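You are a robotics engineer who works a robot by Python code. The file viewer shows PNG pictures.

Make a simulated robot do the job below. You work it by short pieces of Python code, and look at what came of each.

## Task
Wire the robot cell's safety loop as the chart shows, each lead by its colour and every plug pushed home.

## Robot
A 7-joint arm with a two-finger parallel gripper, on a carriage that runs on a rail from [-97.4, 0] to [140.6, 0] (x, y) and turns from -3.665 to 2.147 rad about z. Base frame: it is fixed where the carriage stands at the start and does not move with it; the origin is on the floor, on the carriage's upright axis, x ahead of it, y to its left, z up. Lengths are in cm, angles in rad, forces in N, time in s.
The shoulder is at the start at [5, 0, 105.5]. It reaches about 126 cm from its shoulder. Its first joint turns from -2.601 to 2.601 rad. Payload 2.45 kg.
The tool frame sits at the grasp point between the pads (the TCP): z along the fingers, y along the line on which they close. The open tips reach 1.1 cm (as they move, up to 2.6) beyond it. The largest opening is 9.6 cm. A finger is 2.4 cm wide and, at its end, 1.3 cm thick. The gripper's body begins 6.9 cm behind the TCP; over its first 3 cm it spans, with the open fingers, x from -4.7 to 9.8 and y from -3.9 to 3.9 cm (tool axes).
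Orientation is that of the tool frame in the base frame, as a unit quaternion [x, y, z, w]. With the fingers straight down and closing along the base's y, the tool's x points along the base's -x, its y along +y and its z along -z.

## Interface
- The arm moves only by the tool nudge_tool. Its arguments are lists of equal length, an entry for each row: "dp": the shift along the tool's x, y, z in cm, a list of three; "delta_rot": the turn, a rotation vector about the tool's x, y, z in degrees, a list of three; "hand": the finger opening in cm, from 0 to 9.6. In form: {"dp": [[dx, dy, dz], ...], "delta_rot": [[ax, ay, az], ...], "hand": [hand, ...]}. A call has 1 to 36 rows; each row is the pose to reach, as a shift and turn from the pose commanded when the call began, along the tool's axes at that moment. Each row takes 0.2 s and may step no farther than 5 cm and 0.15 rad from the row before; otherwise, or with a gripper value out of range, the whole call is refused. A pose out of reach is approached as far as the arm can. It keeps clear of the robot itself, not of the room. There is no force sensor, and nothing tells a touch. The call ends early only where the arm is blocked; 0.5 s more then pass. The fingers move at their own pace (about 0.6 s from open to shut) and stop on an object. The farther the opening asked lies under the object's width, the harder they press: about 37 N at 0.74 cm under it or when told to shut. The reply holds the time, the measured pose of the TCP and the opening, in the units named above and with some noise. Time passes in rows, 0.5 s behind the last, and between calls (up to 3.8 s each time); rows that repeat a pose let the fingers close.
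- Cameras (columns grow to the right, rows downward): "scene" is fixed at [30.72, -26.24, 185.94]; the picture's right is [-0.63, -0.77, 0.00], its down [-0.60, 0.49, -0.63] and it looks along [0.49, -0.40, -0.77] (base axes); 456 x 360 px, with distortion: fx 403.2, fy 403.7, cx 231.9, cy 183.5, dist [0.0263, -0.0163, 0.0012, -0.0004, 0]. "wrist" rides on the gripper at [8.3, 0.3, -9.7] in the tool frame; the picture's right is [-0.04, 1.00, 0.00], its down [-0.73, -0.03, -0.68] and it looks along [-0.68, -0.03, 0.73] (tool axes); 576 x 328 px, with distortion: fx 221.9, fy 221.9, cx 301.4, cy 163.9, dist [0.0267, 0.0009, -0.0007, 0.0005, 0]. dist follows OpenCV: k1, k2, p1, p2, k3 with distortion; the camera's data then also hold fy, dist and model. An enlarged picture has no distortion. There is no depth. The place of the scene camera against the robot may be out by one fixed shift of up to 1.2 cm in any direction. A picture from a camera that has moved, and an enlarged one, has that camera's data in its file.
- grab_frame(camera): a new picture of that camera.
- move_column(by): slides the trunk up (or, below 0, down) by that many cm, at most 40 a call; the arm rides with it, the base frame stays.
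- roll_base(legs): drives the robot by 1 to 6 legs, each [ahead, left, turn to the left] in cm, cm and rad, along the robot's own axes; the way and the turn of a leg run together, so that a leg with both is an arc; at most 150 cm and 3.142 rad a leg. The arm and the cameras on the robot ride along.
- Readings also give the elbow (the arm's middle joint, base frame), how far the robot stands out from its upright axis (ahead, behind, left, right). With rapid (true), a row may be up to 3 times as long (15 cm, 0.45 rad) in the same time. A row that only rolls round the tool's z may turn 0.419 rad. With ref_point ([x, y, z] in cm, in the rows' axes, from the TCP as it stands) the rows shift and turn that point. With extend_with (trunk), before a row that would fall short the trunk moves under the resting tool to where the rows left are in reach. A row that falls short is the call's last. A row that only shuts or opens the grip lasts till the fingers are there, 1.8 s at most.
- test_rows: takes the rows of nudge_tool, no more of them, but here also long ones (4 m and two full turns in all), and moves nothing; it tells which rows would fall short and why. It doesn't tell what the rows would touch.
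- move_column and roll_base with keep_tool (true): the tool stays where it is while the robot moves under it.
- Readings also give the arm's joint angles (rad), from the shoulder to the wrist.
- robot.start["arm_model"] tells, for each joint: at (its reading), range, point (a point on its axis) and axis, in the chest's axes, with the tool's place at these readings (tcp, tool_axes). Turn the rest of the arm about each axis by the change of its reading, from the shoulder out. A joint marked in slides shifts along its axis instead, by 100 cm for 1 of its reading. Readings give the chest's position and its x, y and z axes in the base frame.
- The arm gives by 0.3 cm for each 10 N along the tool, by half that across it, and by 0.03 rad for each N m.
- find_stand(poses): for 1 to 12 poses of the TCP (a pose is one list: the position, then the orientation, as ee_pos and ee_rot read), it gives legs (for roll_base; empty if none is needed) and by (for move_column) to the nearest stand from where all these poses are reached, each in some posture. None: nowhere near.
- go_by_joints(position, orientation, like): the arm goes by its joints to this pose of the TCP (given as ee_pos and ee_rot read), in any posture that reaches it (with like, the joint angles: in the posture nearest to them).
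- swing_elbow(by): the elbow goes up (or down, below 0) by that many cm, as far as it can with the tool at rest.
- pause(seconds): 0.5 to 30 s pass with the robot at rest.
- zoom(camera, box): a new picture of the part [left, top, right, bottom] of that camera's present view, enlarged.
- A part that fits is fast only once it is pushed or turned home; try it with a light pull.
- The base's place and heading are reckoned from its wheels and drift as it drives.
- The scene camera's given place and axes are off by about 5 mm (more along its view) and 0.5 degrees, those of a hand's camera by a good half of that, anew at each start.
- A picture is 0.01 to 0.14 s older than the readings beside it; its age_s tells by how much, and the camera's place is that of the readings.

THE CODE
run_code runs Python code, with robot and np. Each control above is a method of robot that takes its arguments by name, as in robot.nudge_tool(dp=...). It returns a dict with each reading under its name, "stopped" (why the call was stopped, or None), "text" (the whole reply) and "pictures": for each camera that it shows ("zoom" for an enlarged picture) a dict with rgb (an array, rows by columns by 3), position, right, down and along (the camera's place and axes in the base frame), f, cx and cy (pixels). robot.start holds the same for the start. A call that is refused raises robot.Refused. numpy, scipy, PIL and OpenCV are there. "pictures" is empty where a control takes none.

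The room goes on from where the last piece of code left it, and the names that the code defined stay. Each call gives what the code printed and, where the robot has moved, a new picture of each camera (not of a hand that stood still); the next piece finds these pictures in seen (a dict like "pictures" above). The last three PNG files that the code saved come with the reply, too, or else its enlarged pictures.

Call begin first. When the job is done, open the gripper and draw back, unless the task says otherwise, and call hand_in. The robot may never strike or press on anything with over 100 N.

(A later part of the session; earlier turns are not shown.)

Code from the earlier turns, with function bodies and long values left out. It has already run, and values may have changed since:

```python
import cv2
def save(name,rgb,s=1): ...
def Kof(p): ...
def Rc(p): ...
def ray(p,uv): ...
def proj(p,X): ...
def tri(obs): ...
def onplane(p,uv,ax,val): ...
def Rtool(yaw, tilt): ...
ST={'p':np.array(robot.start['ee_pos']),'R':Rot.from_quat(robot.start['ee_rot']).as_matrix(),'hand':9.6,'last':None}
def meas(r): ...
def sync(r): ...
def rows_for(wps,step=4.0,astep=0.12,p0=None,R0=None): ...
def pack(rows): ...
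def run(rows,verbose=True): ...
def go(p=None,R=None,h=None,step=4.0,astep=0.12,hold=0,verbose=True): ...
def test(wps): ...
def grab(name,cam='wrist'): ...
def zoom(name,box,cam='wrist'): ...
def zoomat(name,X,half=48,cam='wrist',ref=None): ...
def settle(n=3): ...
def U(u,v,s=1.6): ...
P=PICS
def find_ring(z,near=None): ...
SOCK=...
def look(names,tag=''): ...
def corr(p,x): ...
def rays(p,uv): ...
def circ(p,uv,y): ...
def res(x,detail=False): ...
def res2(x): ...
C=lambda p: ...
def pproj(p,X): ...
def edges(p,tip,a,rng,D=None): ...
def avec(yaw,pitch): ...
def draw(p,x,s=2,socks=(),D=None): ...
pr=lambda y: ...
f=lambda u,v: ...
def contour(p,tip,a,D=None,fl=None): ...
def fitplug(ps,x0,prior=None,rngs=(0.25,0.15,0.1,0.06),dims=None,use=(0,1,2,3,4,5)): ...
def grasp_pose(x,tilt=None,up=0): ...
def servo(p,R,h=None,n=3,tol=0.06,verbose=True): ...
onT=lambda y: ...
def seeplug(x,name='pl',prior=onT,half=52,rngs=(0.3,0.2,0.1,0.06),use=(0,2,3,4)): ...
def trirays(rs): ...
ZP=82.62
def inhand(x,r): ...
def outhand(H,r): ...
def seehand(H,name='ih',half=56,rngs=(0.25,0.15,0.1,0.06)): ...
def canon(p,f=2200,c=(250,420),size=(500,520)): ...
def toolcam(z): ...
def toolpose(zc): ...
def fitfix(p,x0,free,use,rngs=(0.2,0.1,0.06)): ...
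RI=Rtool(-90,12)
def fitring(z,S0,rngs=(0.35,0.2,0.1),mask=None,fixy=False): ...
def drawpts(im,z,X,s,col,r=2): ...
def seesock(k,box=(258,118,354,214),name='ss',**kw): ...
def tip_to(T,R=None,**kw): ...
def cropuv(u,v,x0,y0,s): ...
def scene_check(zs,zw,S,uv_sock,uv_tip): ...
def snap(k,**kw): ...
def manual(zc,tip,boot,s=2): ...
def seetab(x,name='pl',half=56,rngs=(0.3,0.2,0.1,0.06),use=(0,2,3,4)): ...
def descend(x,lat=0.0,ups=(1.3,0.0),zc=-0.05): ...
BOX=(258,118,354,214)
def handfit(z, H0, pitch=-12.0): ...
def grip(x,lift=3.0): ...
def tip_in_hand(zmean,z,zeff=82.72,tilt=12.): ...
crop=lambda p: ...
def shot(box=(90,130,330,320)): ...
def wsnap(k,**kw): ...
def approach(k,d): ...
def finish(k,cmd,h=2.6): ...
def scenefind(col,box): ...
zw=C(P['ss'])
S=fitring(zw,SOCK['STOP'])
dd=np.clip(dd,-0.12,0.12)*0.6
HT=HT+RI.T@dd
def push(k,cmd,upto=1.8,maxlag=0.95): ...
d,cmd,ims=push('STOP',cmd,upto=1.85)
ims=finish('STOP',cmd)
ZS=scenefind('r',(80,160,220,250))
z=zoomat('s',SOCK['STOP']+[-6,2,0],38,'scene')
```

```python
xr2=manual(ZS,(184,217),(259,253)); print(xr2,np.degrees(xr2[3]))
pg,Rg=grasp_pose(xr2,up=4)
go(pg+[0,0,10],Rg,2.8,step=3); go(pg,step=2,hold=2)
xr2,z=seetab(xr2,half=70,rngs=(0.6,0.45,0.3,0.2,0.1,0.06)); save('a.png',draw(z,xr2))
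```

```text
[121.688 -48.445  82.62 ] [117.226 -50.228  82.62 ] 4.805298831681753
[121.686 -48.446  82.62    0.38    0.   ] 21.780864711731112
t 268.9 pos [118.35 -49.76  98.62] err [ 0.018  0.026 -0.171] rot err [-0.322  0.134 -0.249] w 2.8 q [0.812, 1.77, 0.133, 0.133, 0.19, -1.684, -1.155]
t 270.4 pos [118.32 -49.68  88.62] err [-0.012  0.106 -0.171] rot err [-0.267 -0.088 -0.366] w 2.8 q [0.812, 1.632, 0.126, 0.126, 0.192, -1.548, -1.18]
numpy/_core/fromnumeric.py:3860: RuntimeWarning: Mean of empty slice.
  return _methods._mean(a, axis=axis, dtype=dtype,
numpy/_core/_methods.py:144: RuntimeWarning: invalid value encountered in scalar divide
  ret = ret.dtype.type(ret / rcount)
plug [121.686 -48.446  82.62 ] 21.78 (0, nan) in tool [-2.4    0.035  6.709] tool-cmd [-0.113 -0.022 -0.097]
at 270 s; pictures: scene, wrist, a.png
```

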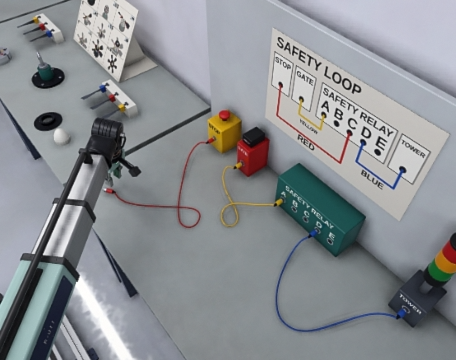

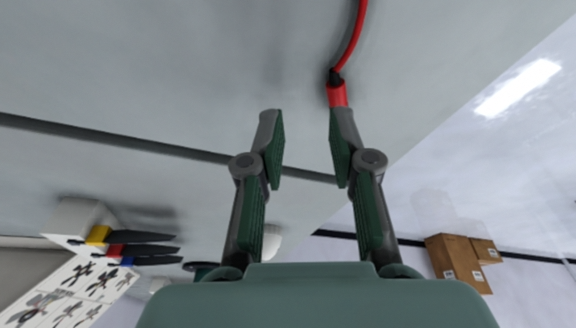

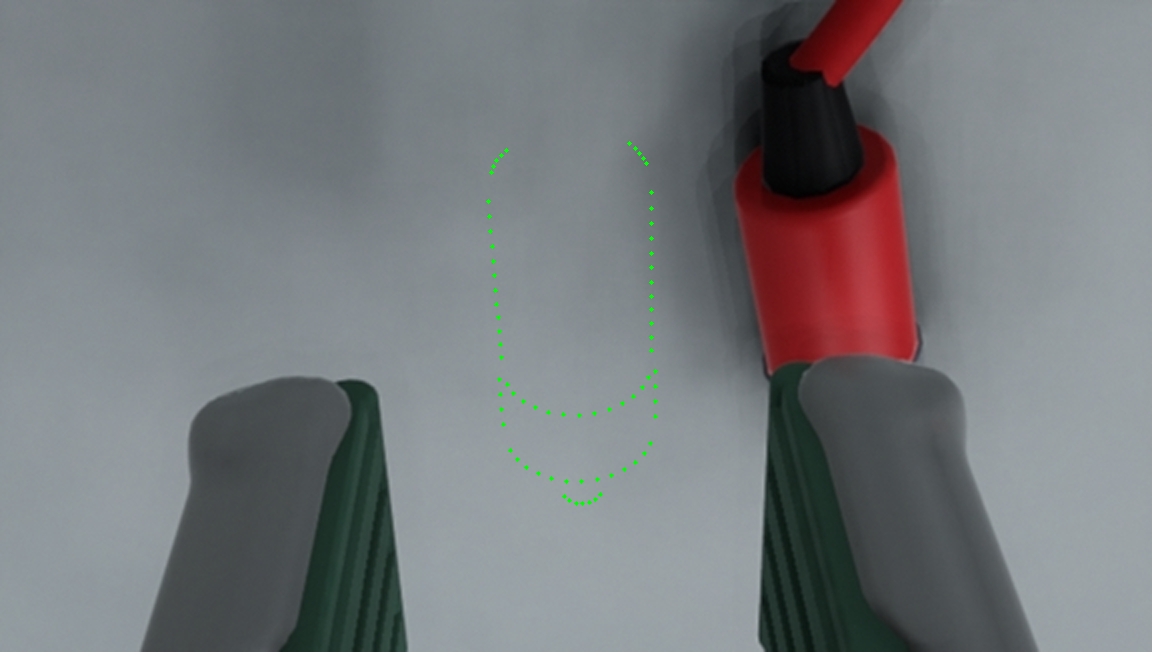

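```python
def autored(x):
    z=C(zoom('pl',(215,40,395,180))); z=C(P['pl']); rgb=z['rgb'].astype(float)
    m=((rgb[...,0]>1.8*rgb[...,1])&(rgb[...,0]>1.6*rgb[...,2])&(rgb[...,0]>45)).astype(np.uint8)
    px=z['f']/np.linalg.norm(z['position']-x[:3]); k=int(0.85*px)|1
    m=cv2.morphologyEx(m,cv2.MORPH_OPEN,cv2.getStructuringElement(cv2.MORPH_ELLIPSE,(k,k)))
    n,lab,st,cen=cv2.connectedComponentsWithStats(m)
    if n<2: print('not found'); return None
    i=1+np.argmax(st[1:,4]); c=onplane(z,cen[i],2,ZP); best=None
    for dy in(0,8,-8,16):
        y0=x[3]+np.radians(dy); x0=np.r_[c+avec(y0,0)*2.65,y0,0]
        try: y=fitfix(z,x0,[0,1,3],(0,2,3,4),(0.35,0.2,0.1))
        except Exception as e: continue
        sc_=fitfix.info[0]-500*fitfix.info[1]
        if np.isfinite(sc_) and (best is None or sc_>best[0]): best=(sc_,y,fitfix.info)
    y=best[1]; tp,tR=toolpose(z); print('t',ST['last']['t'],'plug',y[:3],round(np.degrees(y[3]),1),best[2],'in tool',tR.T@(y[:3]-tp)); return y,z,best[2]
x=xr2.copy(); x[3]+=np.radians(9); x[:2]+=2.8*np.array([-np.sin(xr2[3]),np.cos(xr2[3])])
pg,Rg=grasp_pose(x,up=3.2); go(pg,Rg,4.2,hold=1); ims=[]; ok=True
for up in(2.2,0.0):
    a=autored(x)
    if a is None or a[2][0]<40 or a[2][1]>0.04: ok=False; break
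    x,z,_=a; ims.append(draw(z,x,1)); tp,tR=toolpose(z); pg,Rg=grasp_pose(x,up=up)
    go(pg+(ST['p']-tp)*[1,1,0]+[0,0,-0.05],Rg,3.6,step=1.2,hold=1)
if ok:
    a=autored(x); x,z,inf=a; ims.append(draw(z,x,1)); tp,tR=toolpose(z); pg,Rg=grasp_pose(x)
    e=(pg-tp)*[1,1,0]; print('e',e)
    if np.linalg.norm(e)>0.15 and np.linalg.norm(e)<1.2: go(ST['p']+e,Rg,hold=1); zoom('pl',BOX)
    if np.linalg.norm(e)<1.2:
        zm,r=grip(x); HT,im=tip_in_hand(zm,P['ih'])
        save('b.png',np.hstack([crop(P['ih0']),crop(P['ih'])])); save('c.png',im)
if ims: save('a.png',np.vstack(ims))
```

```text
t 271.3 pos [117.36 -47.5   87.92] err [-0.184  0.194 -0.071] rot err [-0.015  0.208 -0.099] w 4.18 q [0.803, 1.623, 0.119, 0.119, 0.201, -1.576, -1.33]
t 271.3 plug [120.52 -45.75  82.62] 31.4 (60, 0.0277) in tool [-2.534 -0.123  5.895]
t 272.3 pos [117.5  -47.65  86.88] err [-0.19   0.138 -0.061] rot err [ 0.008  0.321 -0.147] w 3.65 q [0.803, 1.607, 0.119, 0.12, 0.201, -1.564, -1.344]
t 272.3 plug [120.727 -45.672  82.62 ] 31.9 (60, 0.0197) in tool [-2.792  0.054  5.009]
t 273.1 pos [117.8  -47.6   84.74] err [ 0.003  0.086 -0.001] rot err [-0.013  0.172 -0.057] w 3.65 q [0.801, 1.578, 0.119, 0.12, 0.202, -1.534, -1.358]
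t 273.1 plug [120.675 -45.699  82.62 ] 32.0 (60, 0.0158) in tool [-3.067 -0.004  2.837]
e [-0.024 -0.022  0.   ]
t 274.5 pos [117.76 -47.64  84.77] err [-0.037  0.046  0.029] rot err [-0.091  0.031 -0.072] w 1.42 q [0.803, 1.578, 0.119, 0.12, 0.204, -1.534, -1.36]
z readings [84.74  84.774 84.77  84.809] 84.77327650882677
t 275.7 pos [117.72 -47.58  87.6 ] err [-0.077  0.106 -0.141] rot err [-0.044  0.281 -0.053] w 1.42 q [0.801, 1.62, 0.119, 0.12, 0.202, -1.576, -1.349]
HT [-2.992 -0.007  2.736] (26, 0.0066)
at 276 s; pictures: scene, wrist, b.png, c.png, a.png
```

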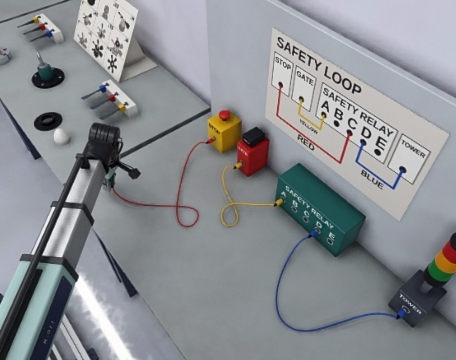

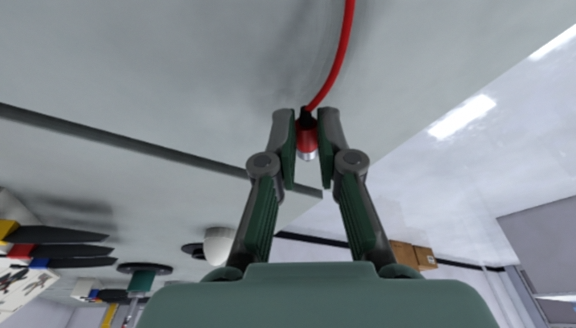

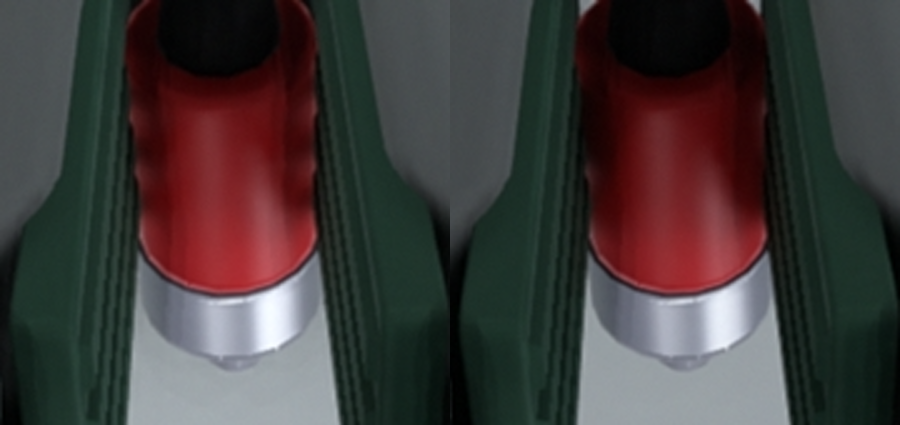

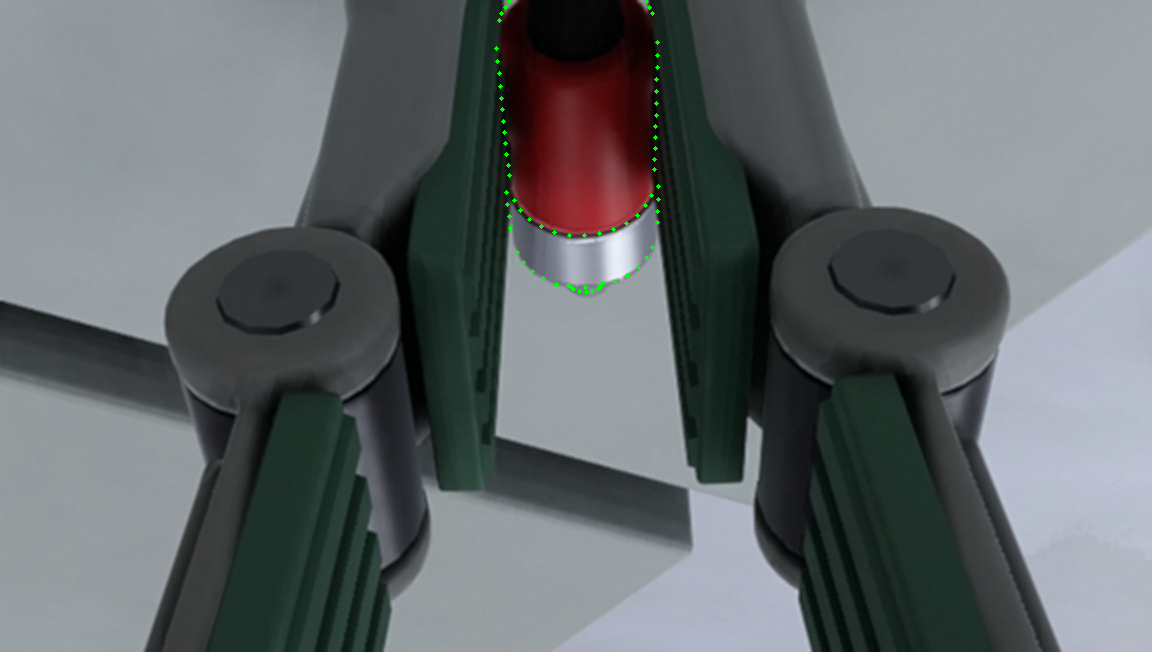

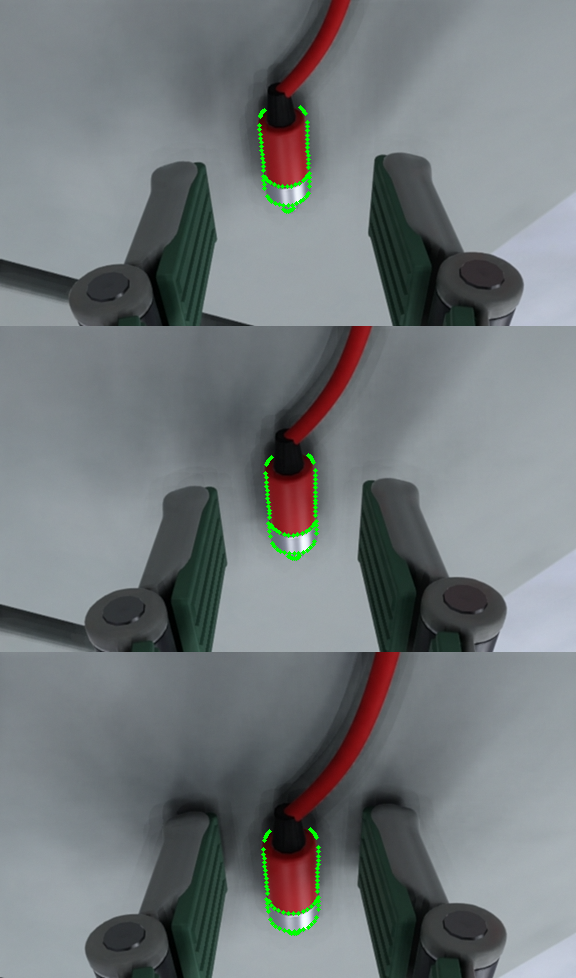

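```python
sc=[]
go([112,-50,102],Rtool(32,12),step=2,astep=0.1)
go([95,-54,110],Rtool(25,12),step=2,astep=0.1)
go([78,-60,106],Rtool(0,12),step=2,astep=0.1,hold=1); shot((110,110,350,320))
go([70,-69,98],RI,step=2,astep=0.1,hold=1); shot((110,110,350,320))
save('a.png',np.hstack(sc),1.5)
```

```text
t 277.8 pos [111.9  -49.84 101.82] err [-0.1   0.16 -0.18] rot err [-0.013  0.172 -0.117] w 1.42 q [0.887, 1.826, 0.119, 0.12, 0.211, -1.794, -1.389]
t 280.2 pos [ 94.83 -53.73 109.78] err [-0.17  0.27 -0.22] rot err [-0.055 -0.122  0.072] w 1.42 q [1.141, 1.965, 0.103, 0.103, 0.227, -1.957, -1.491]
t 282.6 pos [ 77.82 -59.8  105.9 ] err [-0.18  0.2  -0.1 ] rot err [-0.24  0.18  0.09] w 1.42 q [1.438, 1.916, 0.091, 0.091, 0.216, -1.878, -1.368]
t 286.4 pos [ 69.91 -68.93  98.07] err [-0.09  0.07  0.07] rot err [-0.26   0.225 -0.187] w 1.42 q [1.497, 1.78, 0.099, 0.101, -0.023, -1.569, 0.077]
at 286 s; pictures: scene, wrist, a.png
```

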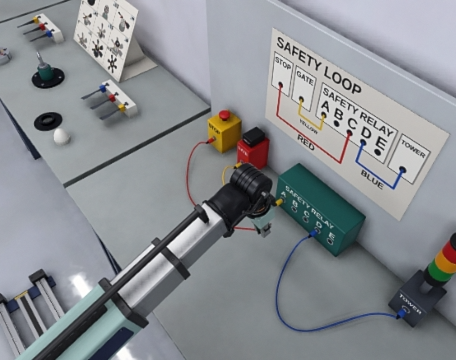

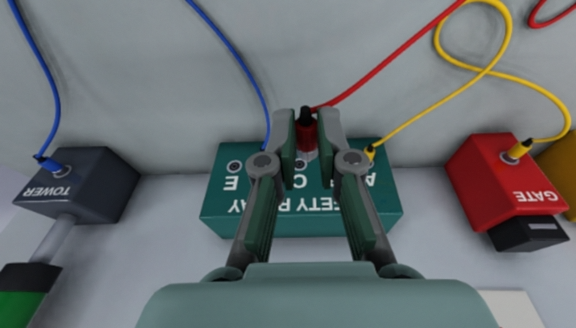

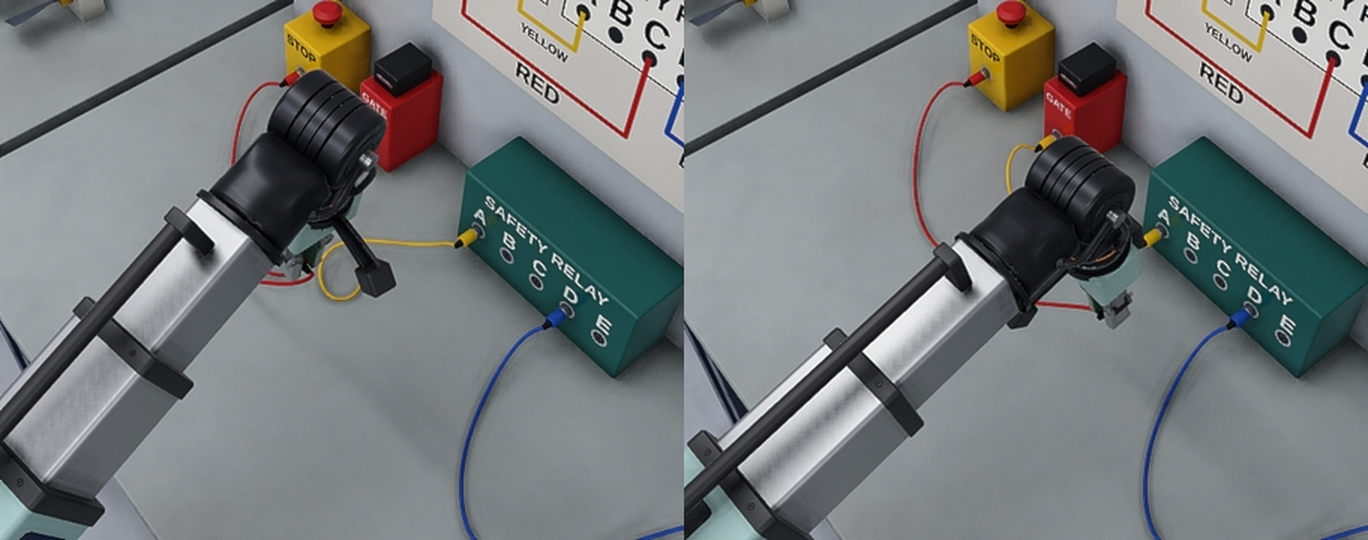

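```python
tip_to(SOCK['C']+[0,6,3],step=2)
tip_to(SOCK['C']+[0,3,0],step=1.5,hold=2)
d,im,z=seesock('C'); save('a.png',im); print(tip_in_hand(zm,P['ss'])[0])
z=zoom('s',(150,130,330,270),'scene'); save('b.png',z['rgb'],2)
```

```text
t 287.9 pos [ 68.44 -76.47  91.95] err [-0.145 -0.033 -0.113] rot err [-0.179  0.305 -0.195] w 1.42 q [1.525, 1.676, 0.131, 0.133, -0.016, -1.464, 0.051]
t 289.0 pos [ 68.4  -79.57  89.19] err [-0.185 -0.133  0.127] rot err [-0.179  0.305 -0.195] w 1.42 q [1.527, 1.634, 0.145, 0.147, -0.016, -1.421, 0.049]
C S [ 68.662 -85.788  86.973] dS [ 0.084  0.145 -0.036] (136, 144) socket - tip [ 0.101 -2.977 -0.008] tool-cmd [ 0.     0.127 -0.035]
HT [-2.935 -0.031  2.725] (26, 0.0205)
[-2.935 -0.031  2.725]
at 289 s; pictures: scene, wrist, a.png, b.png
```

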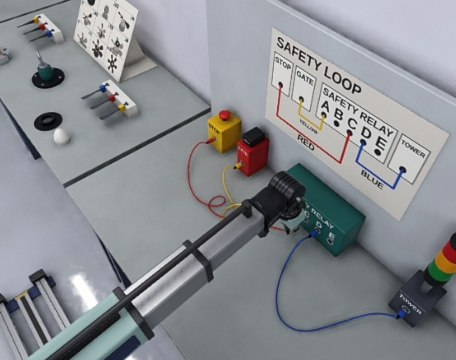

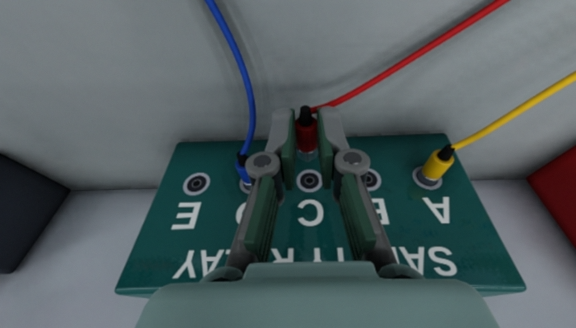

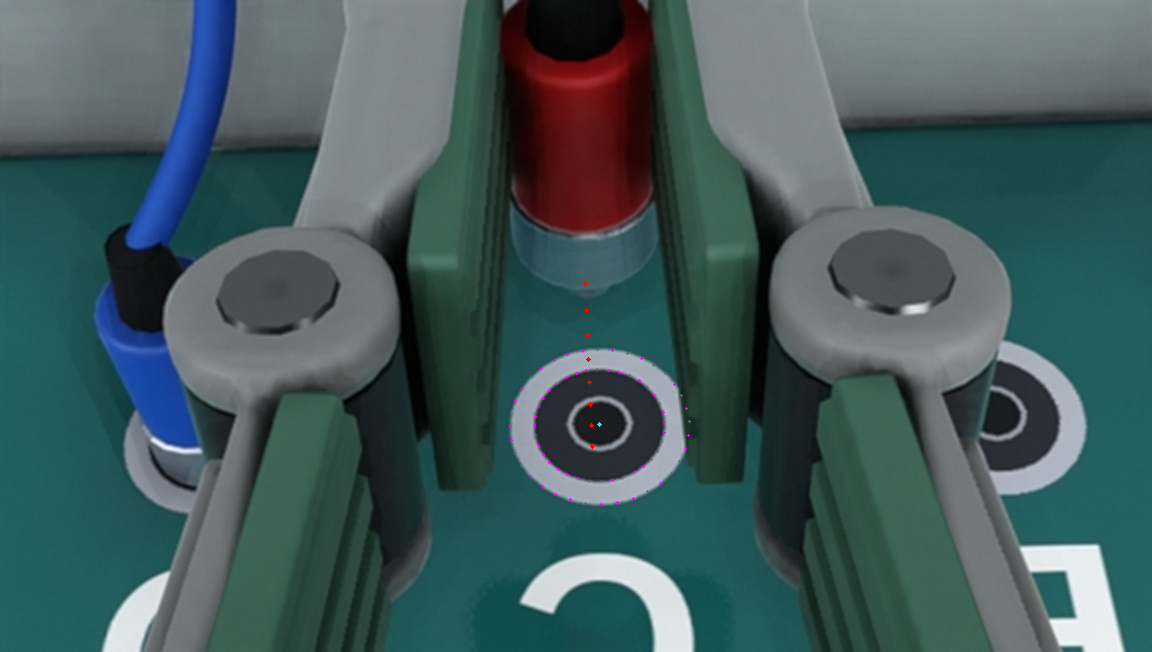

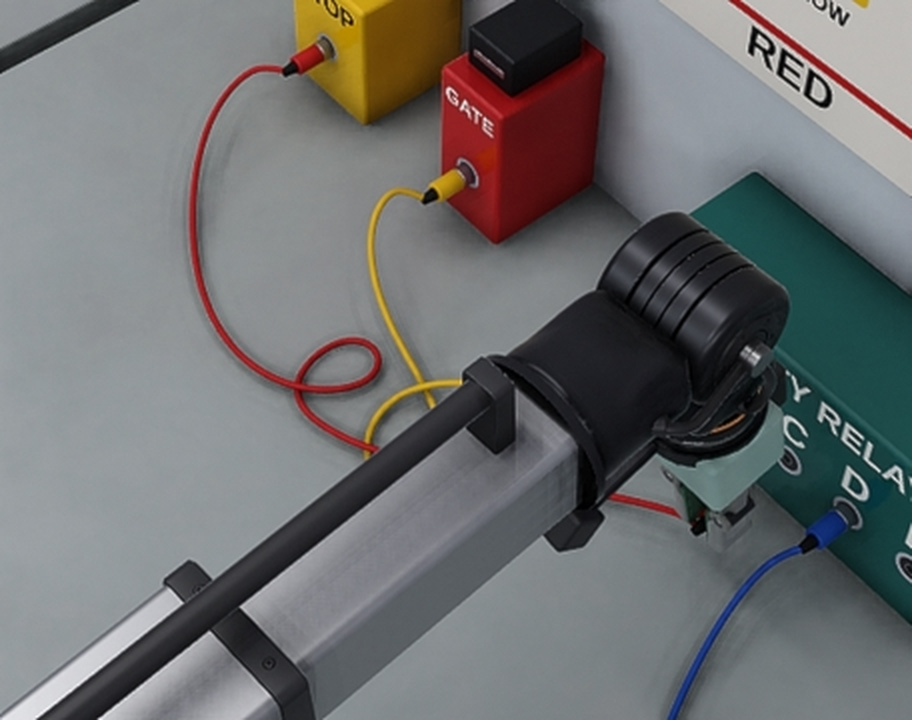

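```python
d,cmd,ims=approach('C',d); save('a.png',np.hstack(ims))
if d[1]-d[2]/0.74>0.1 and abs(d[0])<0.12:
    d,cmd,ims=push('C',cmd); save('b.png',np.hstack(ims))
```

```text
t 289.8 pos [ 68.62 -81.1   89.02] err [-0.066  0.115 -0.034] rot err [-0.179  0.305 -0.195] w 1.42 q [1.525, 1.632, 0.154, 0.155, -0.016, -1.421, 0.051]
C S [ 68.575 -85.943  86.983] dS [-0.003 -0.01  -0.026] (109, 125) socket - tip [-0.055 -1.22   0.018] tool-cmd [-0.029 -0.008 -0.044]
t 290.7 pos [ 68.54 -82.04  89.03] err [-0.091  0.045 -0.042] rot err [-0.179  0.305 -0.195] w 1.42 q [1.529, 1.632, 0.159, 0.159, -0.016, -1.419, 0.049]
C S [ 68.474 -85.951  86.907] dS [-0.104 -0.018 -0.102] (78, 95) socket - tip [ 0.086 -0.389  0.027] tool-cmd [-0.213  0.021 -0.143]
t 292.0 pos [ 68.56 -82.77  89.02] err [-0.139  0.253 -0.068] rot err [ 0.232  0.055 -0.25 ] w 1.42 q [1.529, 1.632, 0.162, 0.164, -0.01, -1.426, 0.047]
C S [ 68.686 -85.927  86.897] dS [ 0.108  0.006 -0.112] (68, 78) socket - tip [ 0.008  0.275 -0.082] tool-cmd [-0.006  0.309 -0.043]
cmd 0.55 seen 0.2753251451108838
t 292.7 pos [ 68.56 -82.86  89.01] err [-0.139  0.483 -0.078] rot err [ 0.393  0.055 -0.25 ] w 1.42 q [1.529, 1.632, 0.164, 0.164, -0.01, -1.429, 0.049]
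C S [ 68.711 -86.013  86.858] dS [ 0.133 -0.08  -0.151] (61, 75) socket - tip [ 0.004  0.344 -0.117] tool-cmd [ 0.027  0.469 -0.038]
cmd 0.87 seen 0.5
t 293.4 pos [ 68.62 -83.19  88.95] err [-0.079  0.473 -0.138] rot err [ 0.232  0.055 -0.25 ] w 1.42 q [1.529, 1.632, 0.166, 0.166, -0.01, -1.428, 0.049]
C S [ 68.668 -85.989  86.905] dS [ 0.089 -0.056 -0.104] (55, 64) socket - tip [ 0.003  0.717 -0.089] tool-cmd [-0.014  0.439 -0.019]
cmd 1.19 seen 0.84
t 294.1 pos [ 68.58 -83.35  89.12] err [-0.119  0.633  0.032] rot err [ 0.393  0.055 -0.25 ] w 1.42 q [1.529, 1.63, 0.166, 0.168, -0.01, -1.431, 0.049]
C S [ 68.651 -85.859  87.114] dS [0.073 0.074 0.105] (52, 60) socket - tip [ 0.004  0.87  -0.058] tool-cmd [-0.028  0.727  0.175]
cmd 1.51 seen 0.95
t 294.8 pos [ 68.57 -83.37  89.14] err [-0.129  0.903  0.052] rot err [ 0.804 -0.017 -0.161] w 1.42 q [1.531, 1.63, 0.168, 0.168, -0.009, -1.438, 0.047]
C S [ 68.546 -85.898  86.921] dS [-0.033  0.035 -0.088] (53, 59) socket - tip [-0.001  0.93  -0.01 ] tool-cmd [-0.139  0.907 -0.048]
cmd 1.8 seen 0.94
at 295 s; pictures: scene, wrist, a.png, b.png
```

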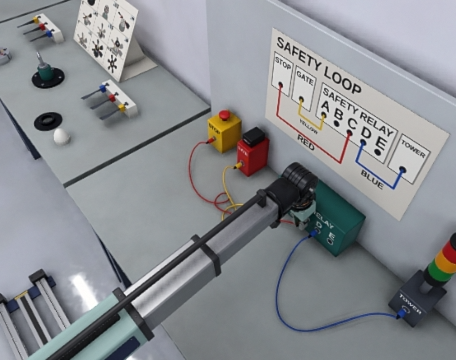

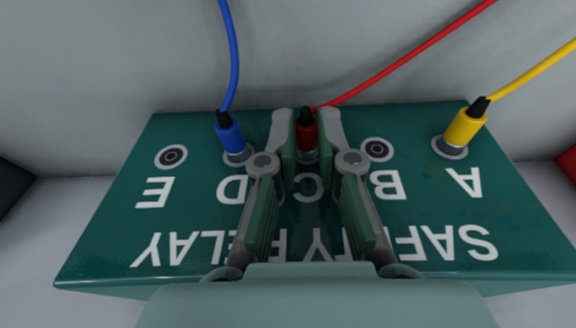

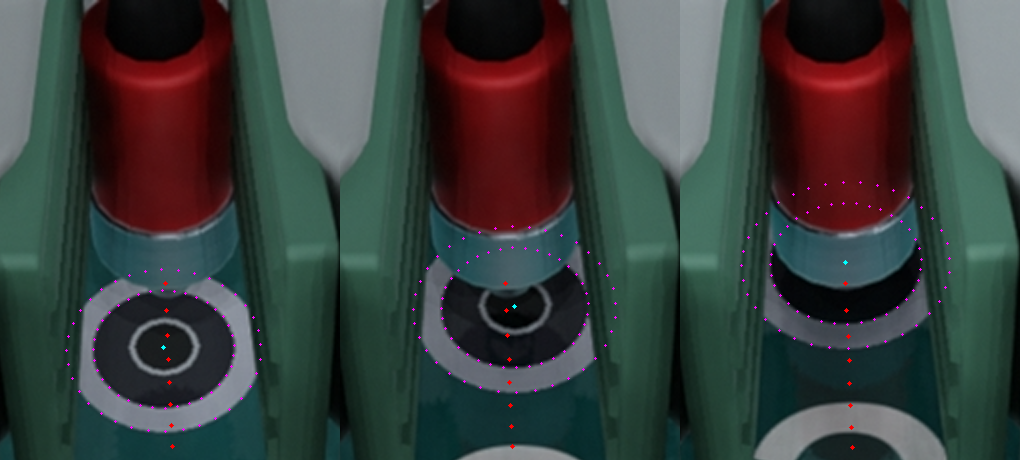

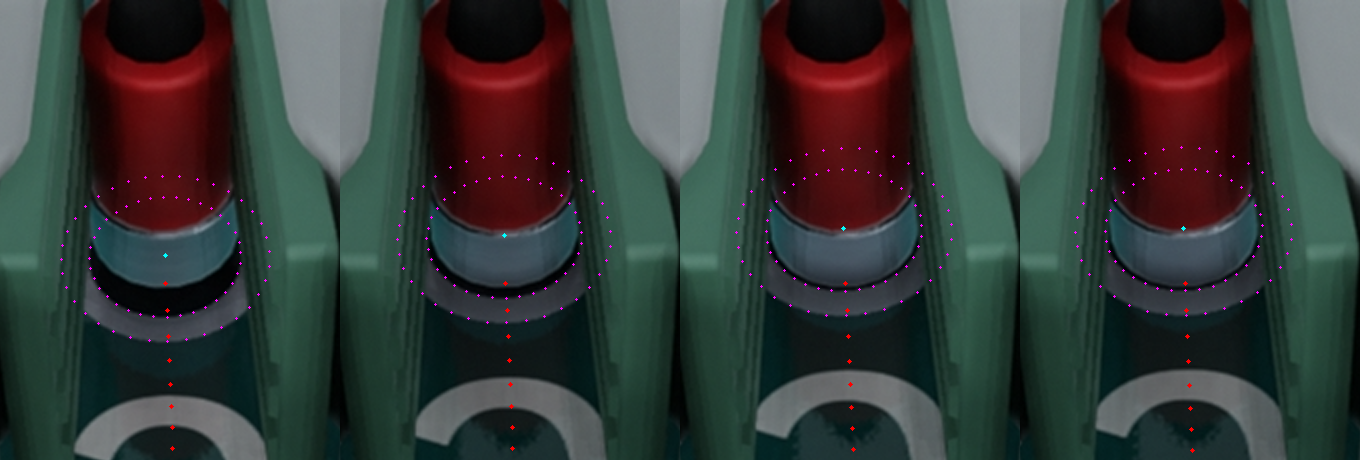

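```python
ims=finish('C',cmd,h=2.4); save('a.png',np.hstack(ims))
go(ST['p']+[0,0.5,7],step=1.5)
go([62,-72,102],Rtool(-20,0),h=9.0,step=3)
tiles=[]
def insp(k):
    z=C(zoomat('in_'+k,SOCK[k]+[0,1.0,0],48,ref=C(grab('_')))); u,v=pproj(z,np.array([SOCK[k]+[0,1.0,0]]))[0].astype(int)
    u=int(np.clip(u,110,z['rgb'].shape[1]-110)); v=int(np.clip(v,90,z['rgb'].shape[0]-90))
    t=cv2.resize(z['rgb'][v-90:v+90,u-110:u+110],None,fx=2,fy=2,interpolation=cv2.INTER_CUBIC); cv2.putText(t,k,(8,28),0,0.9,(255,255,255),2); tiles.append(t)
go([58,-78,99],Rtool(0,0),step=3,hold=1); insp('D'); insp('C')
go([68,-78,99],Rtool(0,0),step=3,hold=1); insp('A')
go([68,-77,102],step=3); go([87,-77,102],Rtool(0,0),step=3,hold=1); insp('GATE')
go([102,-77,102],Rtool(0,0),step=3,hold=1); insp('STOP')
tiles.append(tiles[0]*0)
save('b.png',np.vstack([np.hstack(tiles[:3]),np.hstack(tiles[3:])]))
```

```text
t 296.1 pos [ 68.58 -83.31  89.07] err [-0.119 -0.187 -0.018] rot err [-0.421  0.064 -0.17 ] w 1.42 q [1.529, 1.63, 0.164, 0.164, -0.01, -1.414, 0.049]
C S [ 68.545 -85.968  86.983] dS [-0.033 -0.035 -0.026] (54, 65) socket - tip [ 0.     0.829 -0.091] tool-cmd [-0.134 -0.164  0.015]
t 297.2 pos [ 68.58 -83.35  89.12] err [-0.119  0.673  0.032] rot err [ 0.474 -0.025 -0.242] w 1.42 q [1.531, 1.63, 0.166, 0.168, -0.01, -1.431, 0.047]
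C S [ 68.61 -85.95  86.97] dS [ 0.032 -0.017 -0.039] (53, 61) socket - tip [-0.005  0.748 -0.145] tool-cmd [-0.07   0.802  0.112]
t 297.9 pos [ 68.58 -83.34  89.1 ] err [-0.119  0.133  0.012] rot err [-0.018 -0.017 -0.161] w 1.42 q [1.529, 1.632, 0.166, 0.166, -0.01, -1.422, 0.049]
t 299.3 pos [ 68.64 -83.28  89.19] err [-0.059  0.193  0.102] rot err [-0.018 -0.017 -0.161] w 2.36 q [1.529, 1.63, 0.166, 0.166, -0.01, -1.422, 0.049]
C S [ 68.631 -85.907  86.98 ] dS [ 0.053  0.026 -0.029] (96, 105) socket - tip [-0.092  0.957 -0.046] tool-cmd [ 0.044  0.106 -0.01 ]
t 300.8 pos [ 68.86 -82.89  95.99] err [ 0.161  0.083 -0.098] rot err [-0.018 -0.017 -0.161] w 2.36 q [1.527, 1.719, 0.166, 0.168, -0.01, -1.51, 0.051]
t 303.5 pos [ 61.87 -71.93 102.01] err [-0.13  0.07  0.01] rot err [-0.133 -0.093 -0.036] w 8.98 q [1.618, 1.819, 0.141, 0.141, 0.002, -1.817, -1.265]
t 304.7 pos [ 57.94 -77.95  98.9 ] err [-0.06  0.05 -0.1 ] rot err [-0.115 -0.    -0.   ] w 8.98 q [1.665, 1.761, 0.168, 0.169, -0.002, -1.758, -1.662]
t 306.0 pos [ 67.96 -78.    99.01] err [-0.04  0.    0.01] rot err [-0.229  0.115  0.   ] w 8.98 q [1.538, 1.763, 0.168, 0.168, -0.003, -1.758, -1.534]
t 306.9 pos [ 68.02 -76.96 101.94] err [ 0.02  0.04 -0.06] rot err [-0.229 -0.     0.   ] w 8.98 q [1.536, 1.801, 0.166, 0.166, -0.003, -1.798, -1.532]
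t 308.7 pos [ 86.78 -76.95 101.83] err [-0.22  0.05 -0.17] rot err [-0.344  0.344 -0.115] w 8.98 q [1.297, 1.792, 0.18, 0.18, -0.007, -1.789, -1.293]
t 310.1 pos [102.11 -76.85 101.9 ] err [ 0.11  0.15 -0.1 ] rot err [-0.344  0.344 -0.115] w 8.98 q [1.126, 1.778, 0.206, 0.206, -0.007, -1.777, -1.122]
at 310 s; pictures: scene, wrist, a.png, b.png
```

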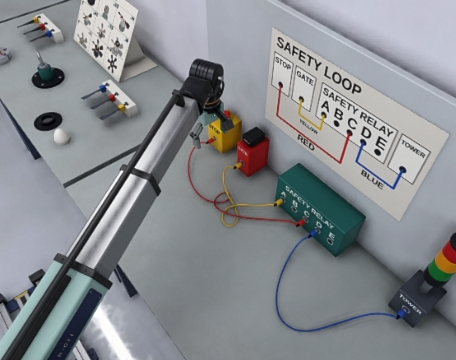

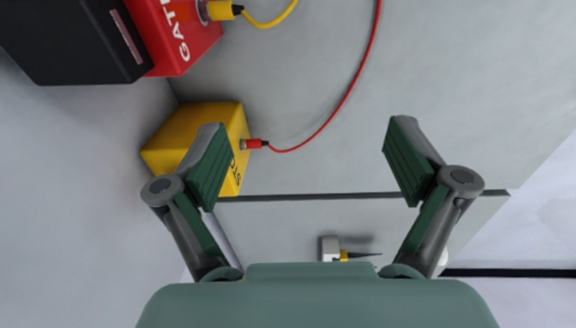

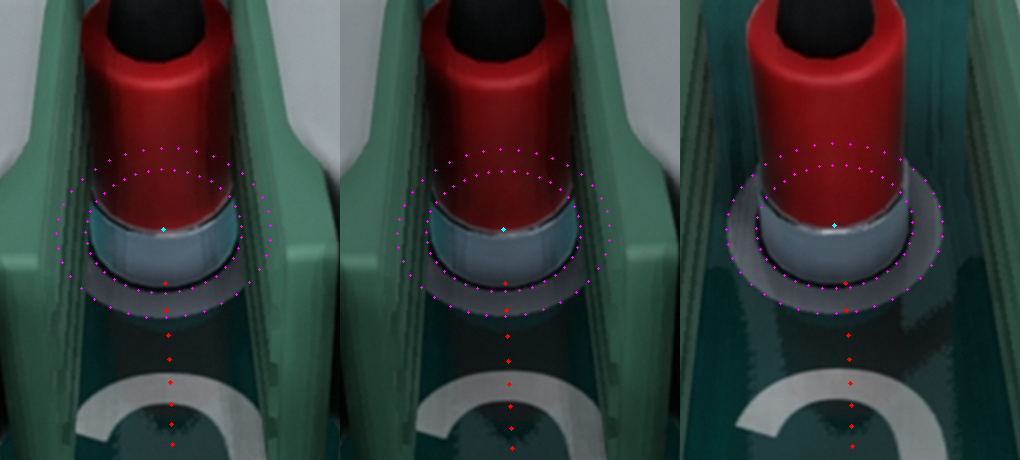

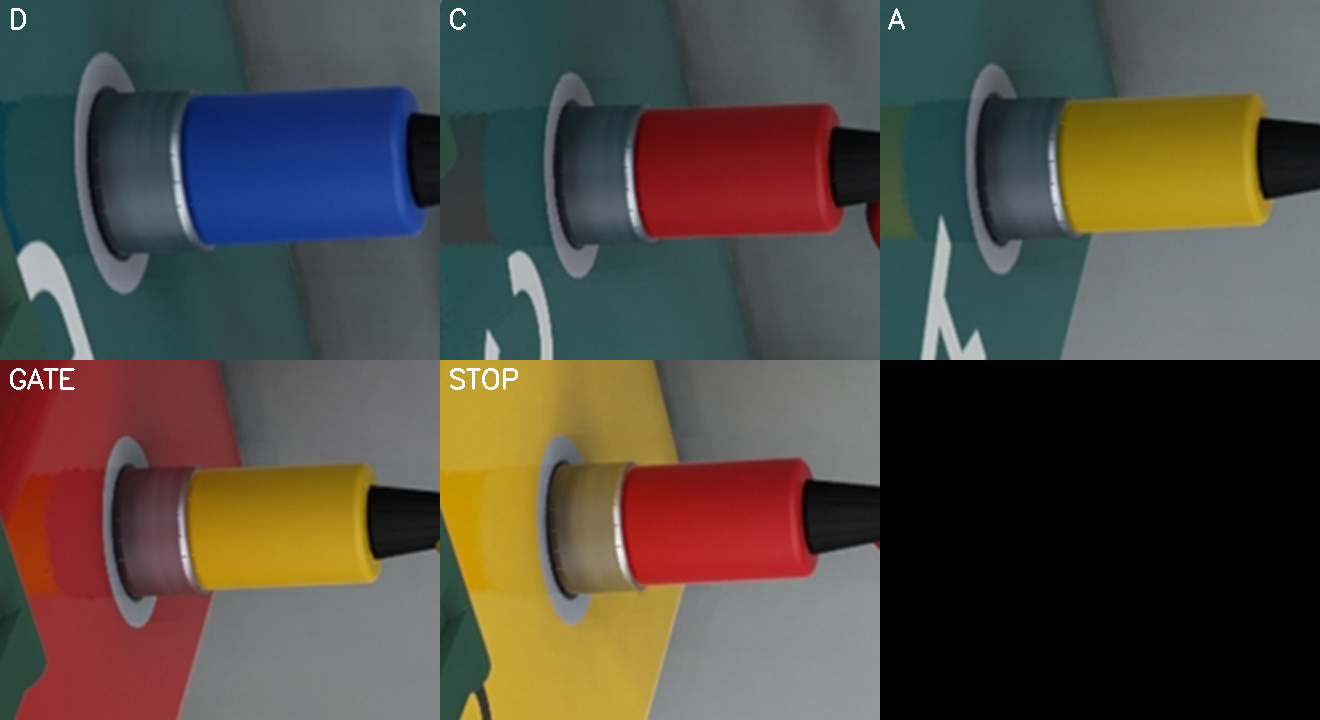

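```python
def depth(k):
    z=C(P['in_'+k]); S=fitring(z,SOCK[k],fixy=True); 
    x=fitfix(z,np.r_[S+[0,-0.92,0],-np.pi/2,0],[0,1],(0,2,4),(0.2,0.1,0.06))
    print(k,'ring',fitring.info,'plug',fitfix.info,'tip - socket',x[:3]-S)
for k in('D','C','A','GATE','STOP'):
    try: depth(k)
    except Exception as e: print(k,e)
go([100,-66,106],Rtool(-30,0),step=3)
go([50,-68,104],Rtool(-90,0),step=4)
go([42,-75,99],Rtool(-170,0),step=3,hold=1); tiles=[]; insp('TOWER'); depth('TOWER'); save('a.png',tiles[0])
go([48,-62,106],Rtool(-120,0),step=3)
go([45,-45,112],Rtool(-90,0),h=9.6,step=3)
r=robot.pause(seconds=15)
z=zoom('s',(165,95,456,345),'scene'); save('b.png',z['rgb'],2.5)
```

```text
D ring (98, 103) plug (47, 0.016) tip - socket [ 0.014 -0.898  0.   ]
C ring (86, 104) plug (47, 0.0157) tip - socket [ 0.038 -0.902  0.   ]
A ring (96, 105) plug (47, 0.0231) tip - socket [ 0.019 -0.921  0.   ]
GATE ring (90, 104) plug (47, 0.0198) tip - socket [ 0.023 -0.91   0.   ]
STOP ring (84, 103) plug (41, 0.0216) tip - socket [ 0.005 -0.889  0.   ]
t 311.6 pos [ 99.93 -65.95 106.06] err [-0.07  0.05  0.06] rot err [-0.362 -0.022 -0.269] w 8.98 q [1.087, 1.861, 0.159, 0.159, -0.003, -1.854, -0.559]
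t 314.7 pos [ 49.87 -67.89 103.92] err [-0.13  0.11 -0.08] rot err [-0.162 -0.486 -0.081] w 8.98 q [1.799, 1.852, 0.133, 0.133, 0.01, -1.85, -0.222]
t 317.5 pos [ 41.94 -74.8   99.09] err [-0.06  0.2   0.09] rot err [0.114 0.01  0.212] w 8.98 q [1.874, 1.763, 0.169, 0.169, 0.0, -1.765, 1.093]
TOWER ring (25, 39) plug (40, 0.019) tip - socket [-0.046 -0.938  0.   ]
t 319.6 pos [ 47.85 -61.91 105.97] err [-0.15  0.09 -0.03] rot err [-0.015  0.256  0.257] w 8.98 q [1.843, 1.902, 0.11, 0.11, -0.003, -1.901, 0.25]
t 321.1 pos [ 45.87 -50.75 109.95] err [ 0.87 -5.75 -2.05] rot err [ -0.73    0.081 -10.389] w 9.58 q [1.936, 2.019, 0.07, 0.07, 0.002, -2.007, -0.182]
at 336 s; pictures: scene, wrist, a.png, b.png
```

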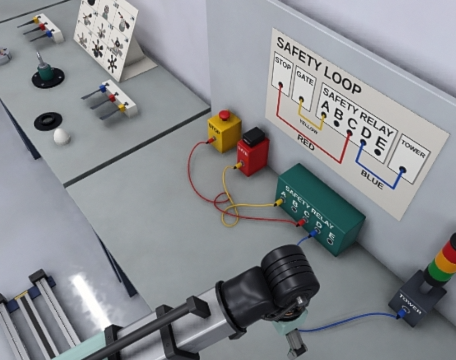

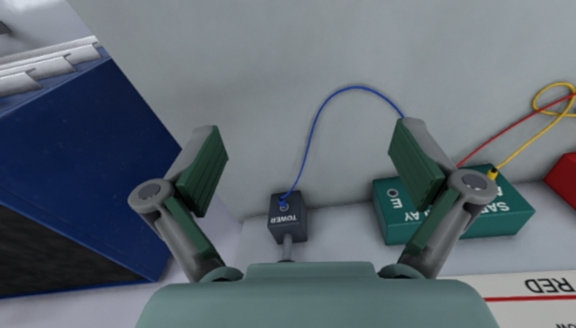

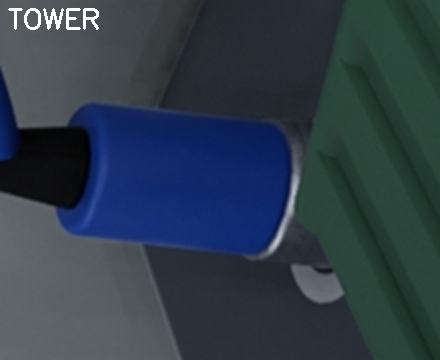

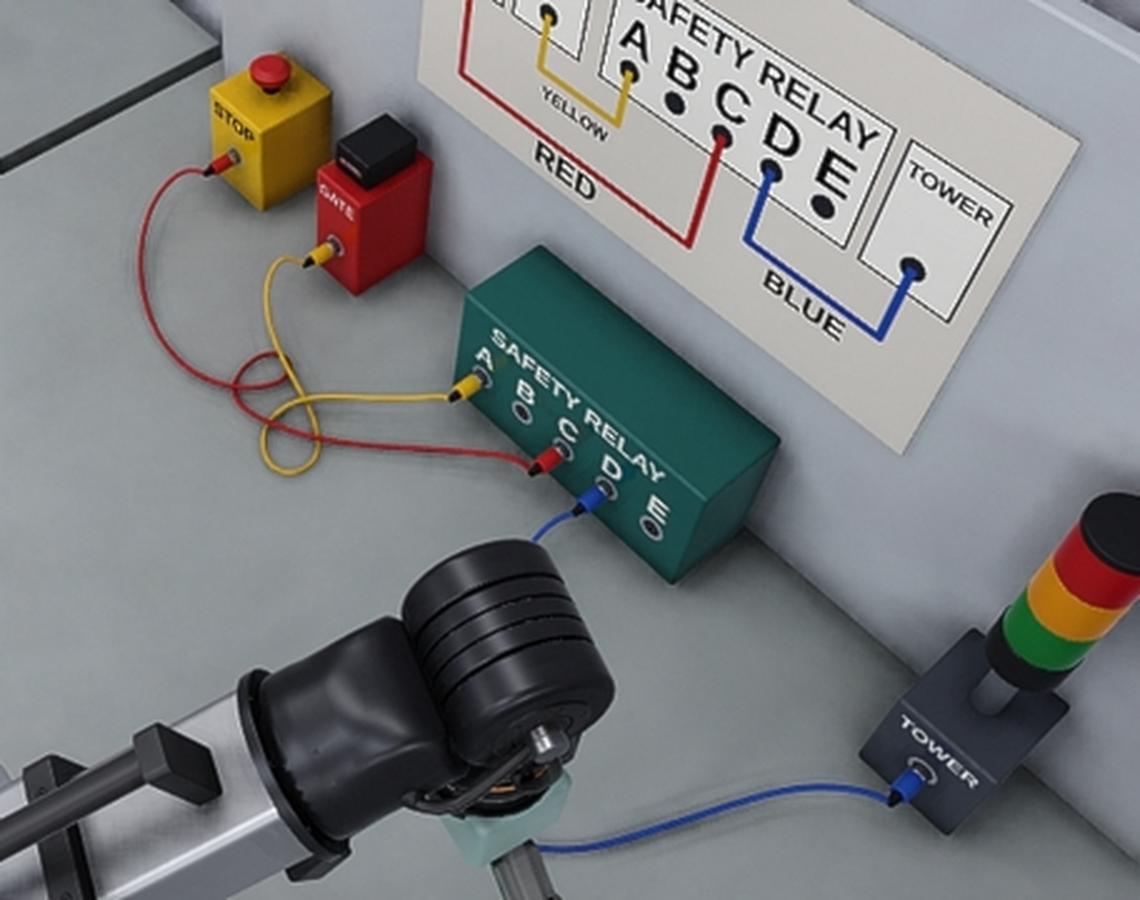

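```python
sync(robot.pause(seconds=5)); print(ST['last']['text'])
tiles=[]
for k in('STOP','GATE','A','C','D','TOWER'):
    z=zoomat('s',SOCK[k]+[0,1,0],38,'scene'); u,v=proj(z,SOCK[k]+[0.3,1.5,0]).astype(int)
    u=int(np.clip(u,75,z['rgb'].shape[1]-75)); v=int(np.clip(v,60,z['rgb'].shape[0]-60))
    t=cv2.resize(z['rgb'][v-60:v+60,u-75:u+75],None,fx=3,fy=3,interpolation=cv2.INTER_CUBIC); cv2.putText(t,k,(8,28),0,0.9,(255,255,255),2); tiles.append(t)
save('a.png',np.vstack([np.hstack(tiles[:3]),np.hstack(tiles[3:])]))
```

```text
t: 341.1
ee_pos: [45.86, -50.74, 109.96]
ee_rot: [0.765, 0.644, -0.005, 0.004]
width: 9.58
joint angles: [1.936, 2.019, 0.07, 0.07, 0.002, -2.007, -0.19]
elbow: [49.16, -42.18, 127.28]
trunk travel left (down, up): [-56.0, 15.0]
robot x, y, heading: [60.2, 0.08, 0.001]
stands out: [101.5, 178.6, 26.3, 55.5]
chest position: [60.08, -0.06, 105.49]
chest axes: [[1.0, 0.003, 0.0], [-0.003, 1.0, 0.0], [0.0, 0.0, 1.0]]
at 341 s; pictures: scene, wrist, a.png
```

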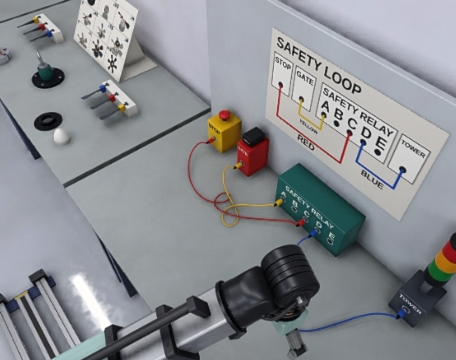

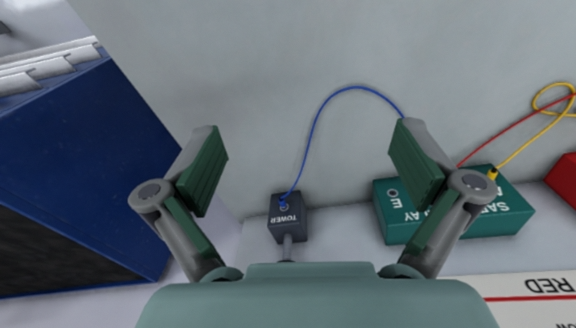

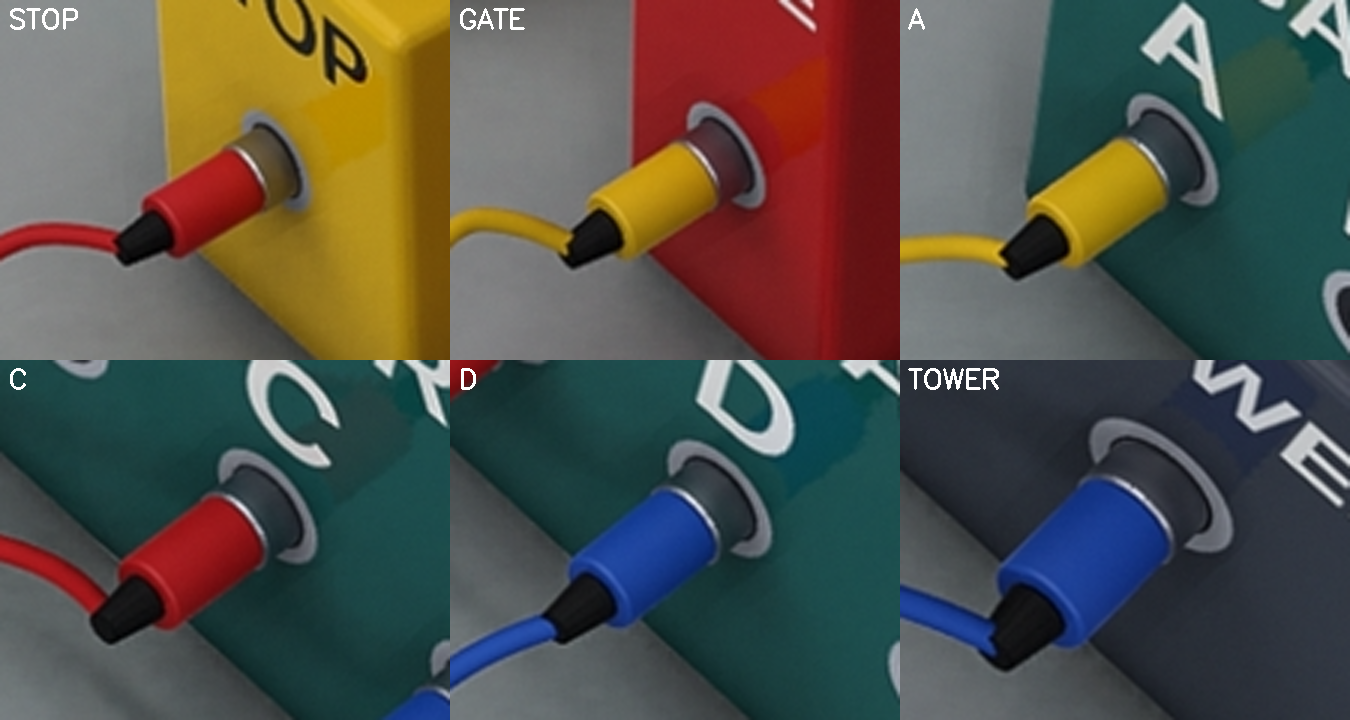

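Request:
hand_in()

```text
Handed in.
```

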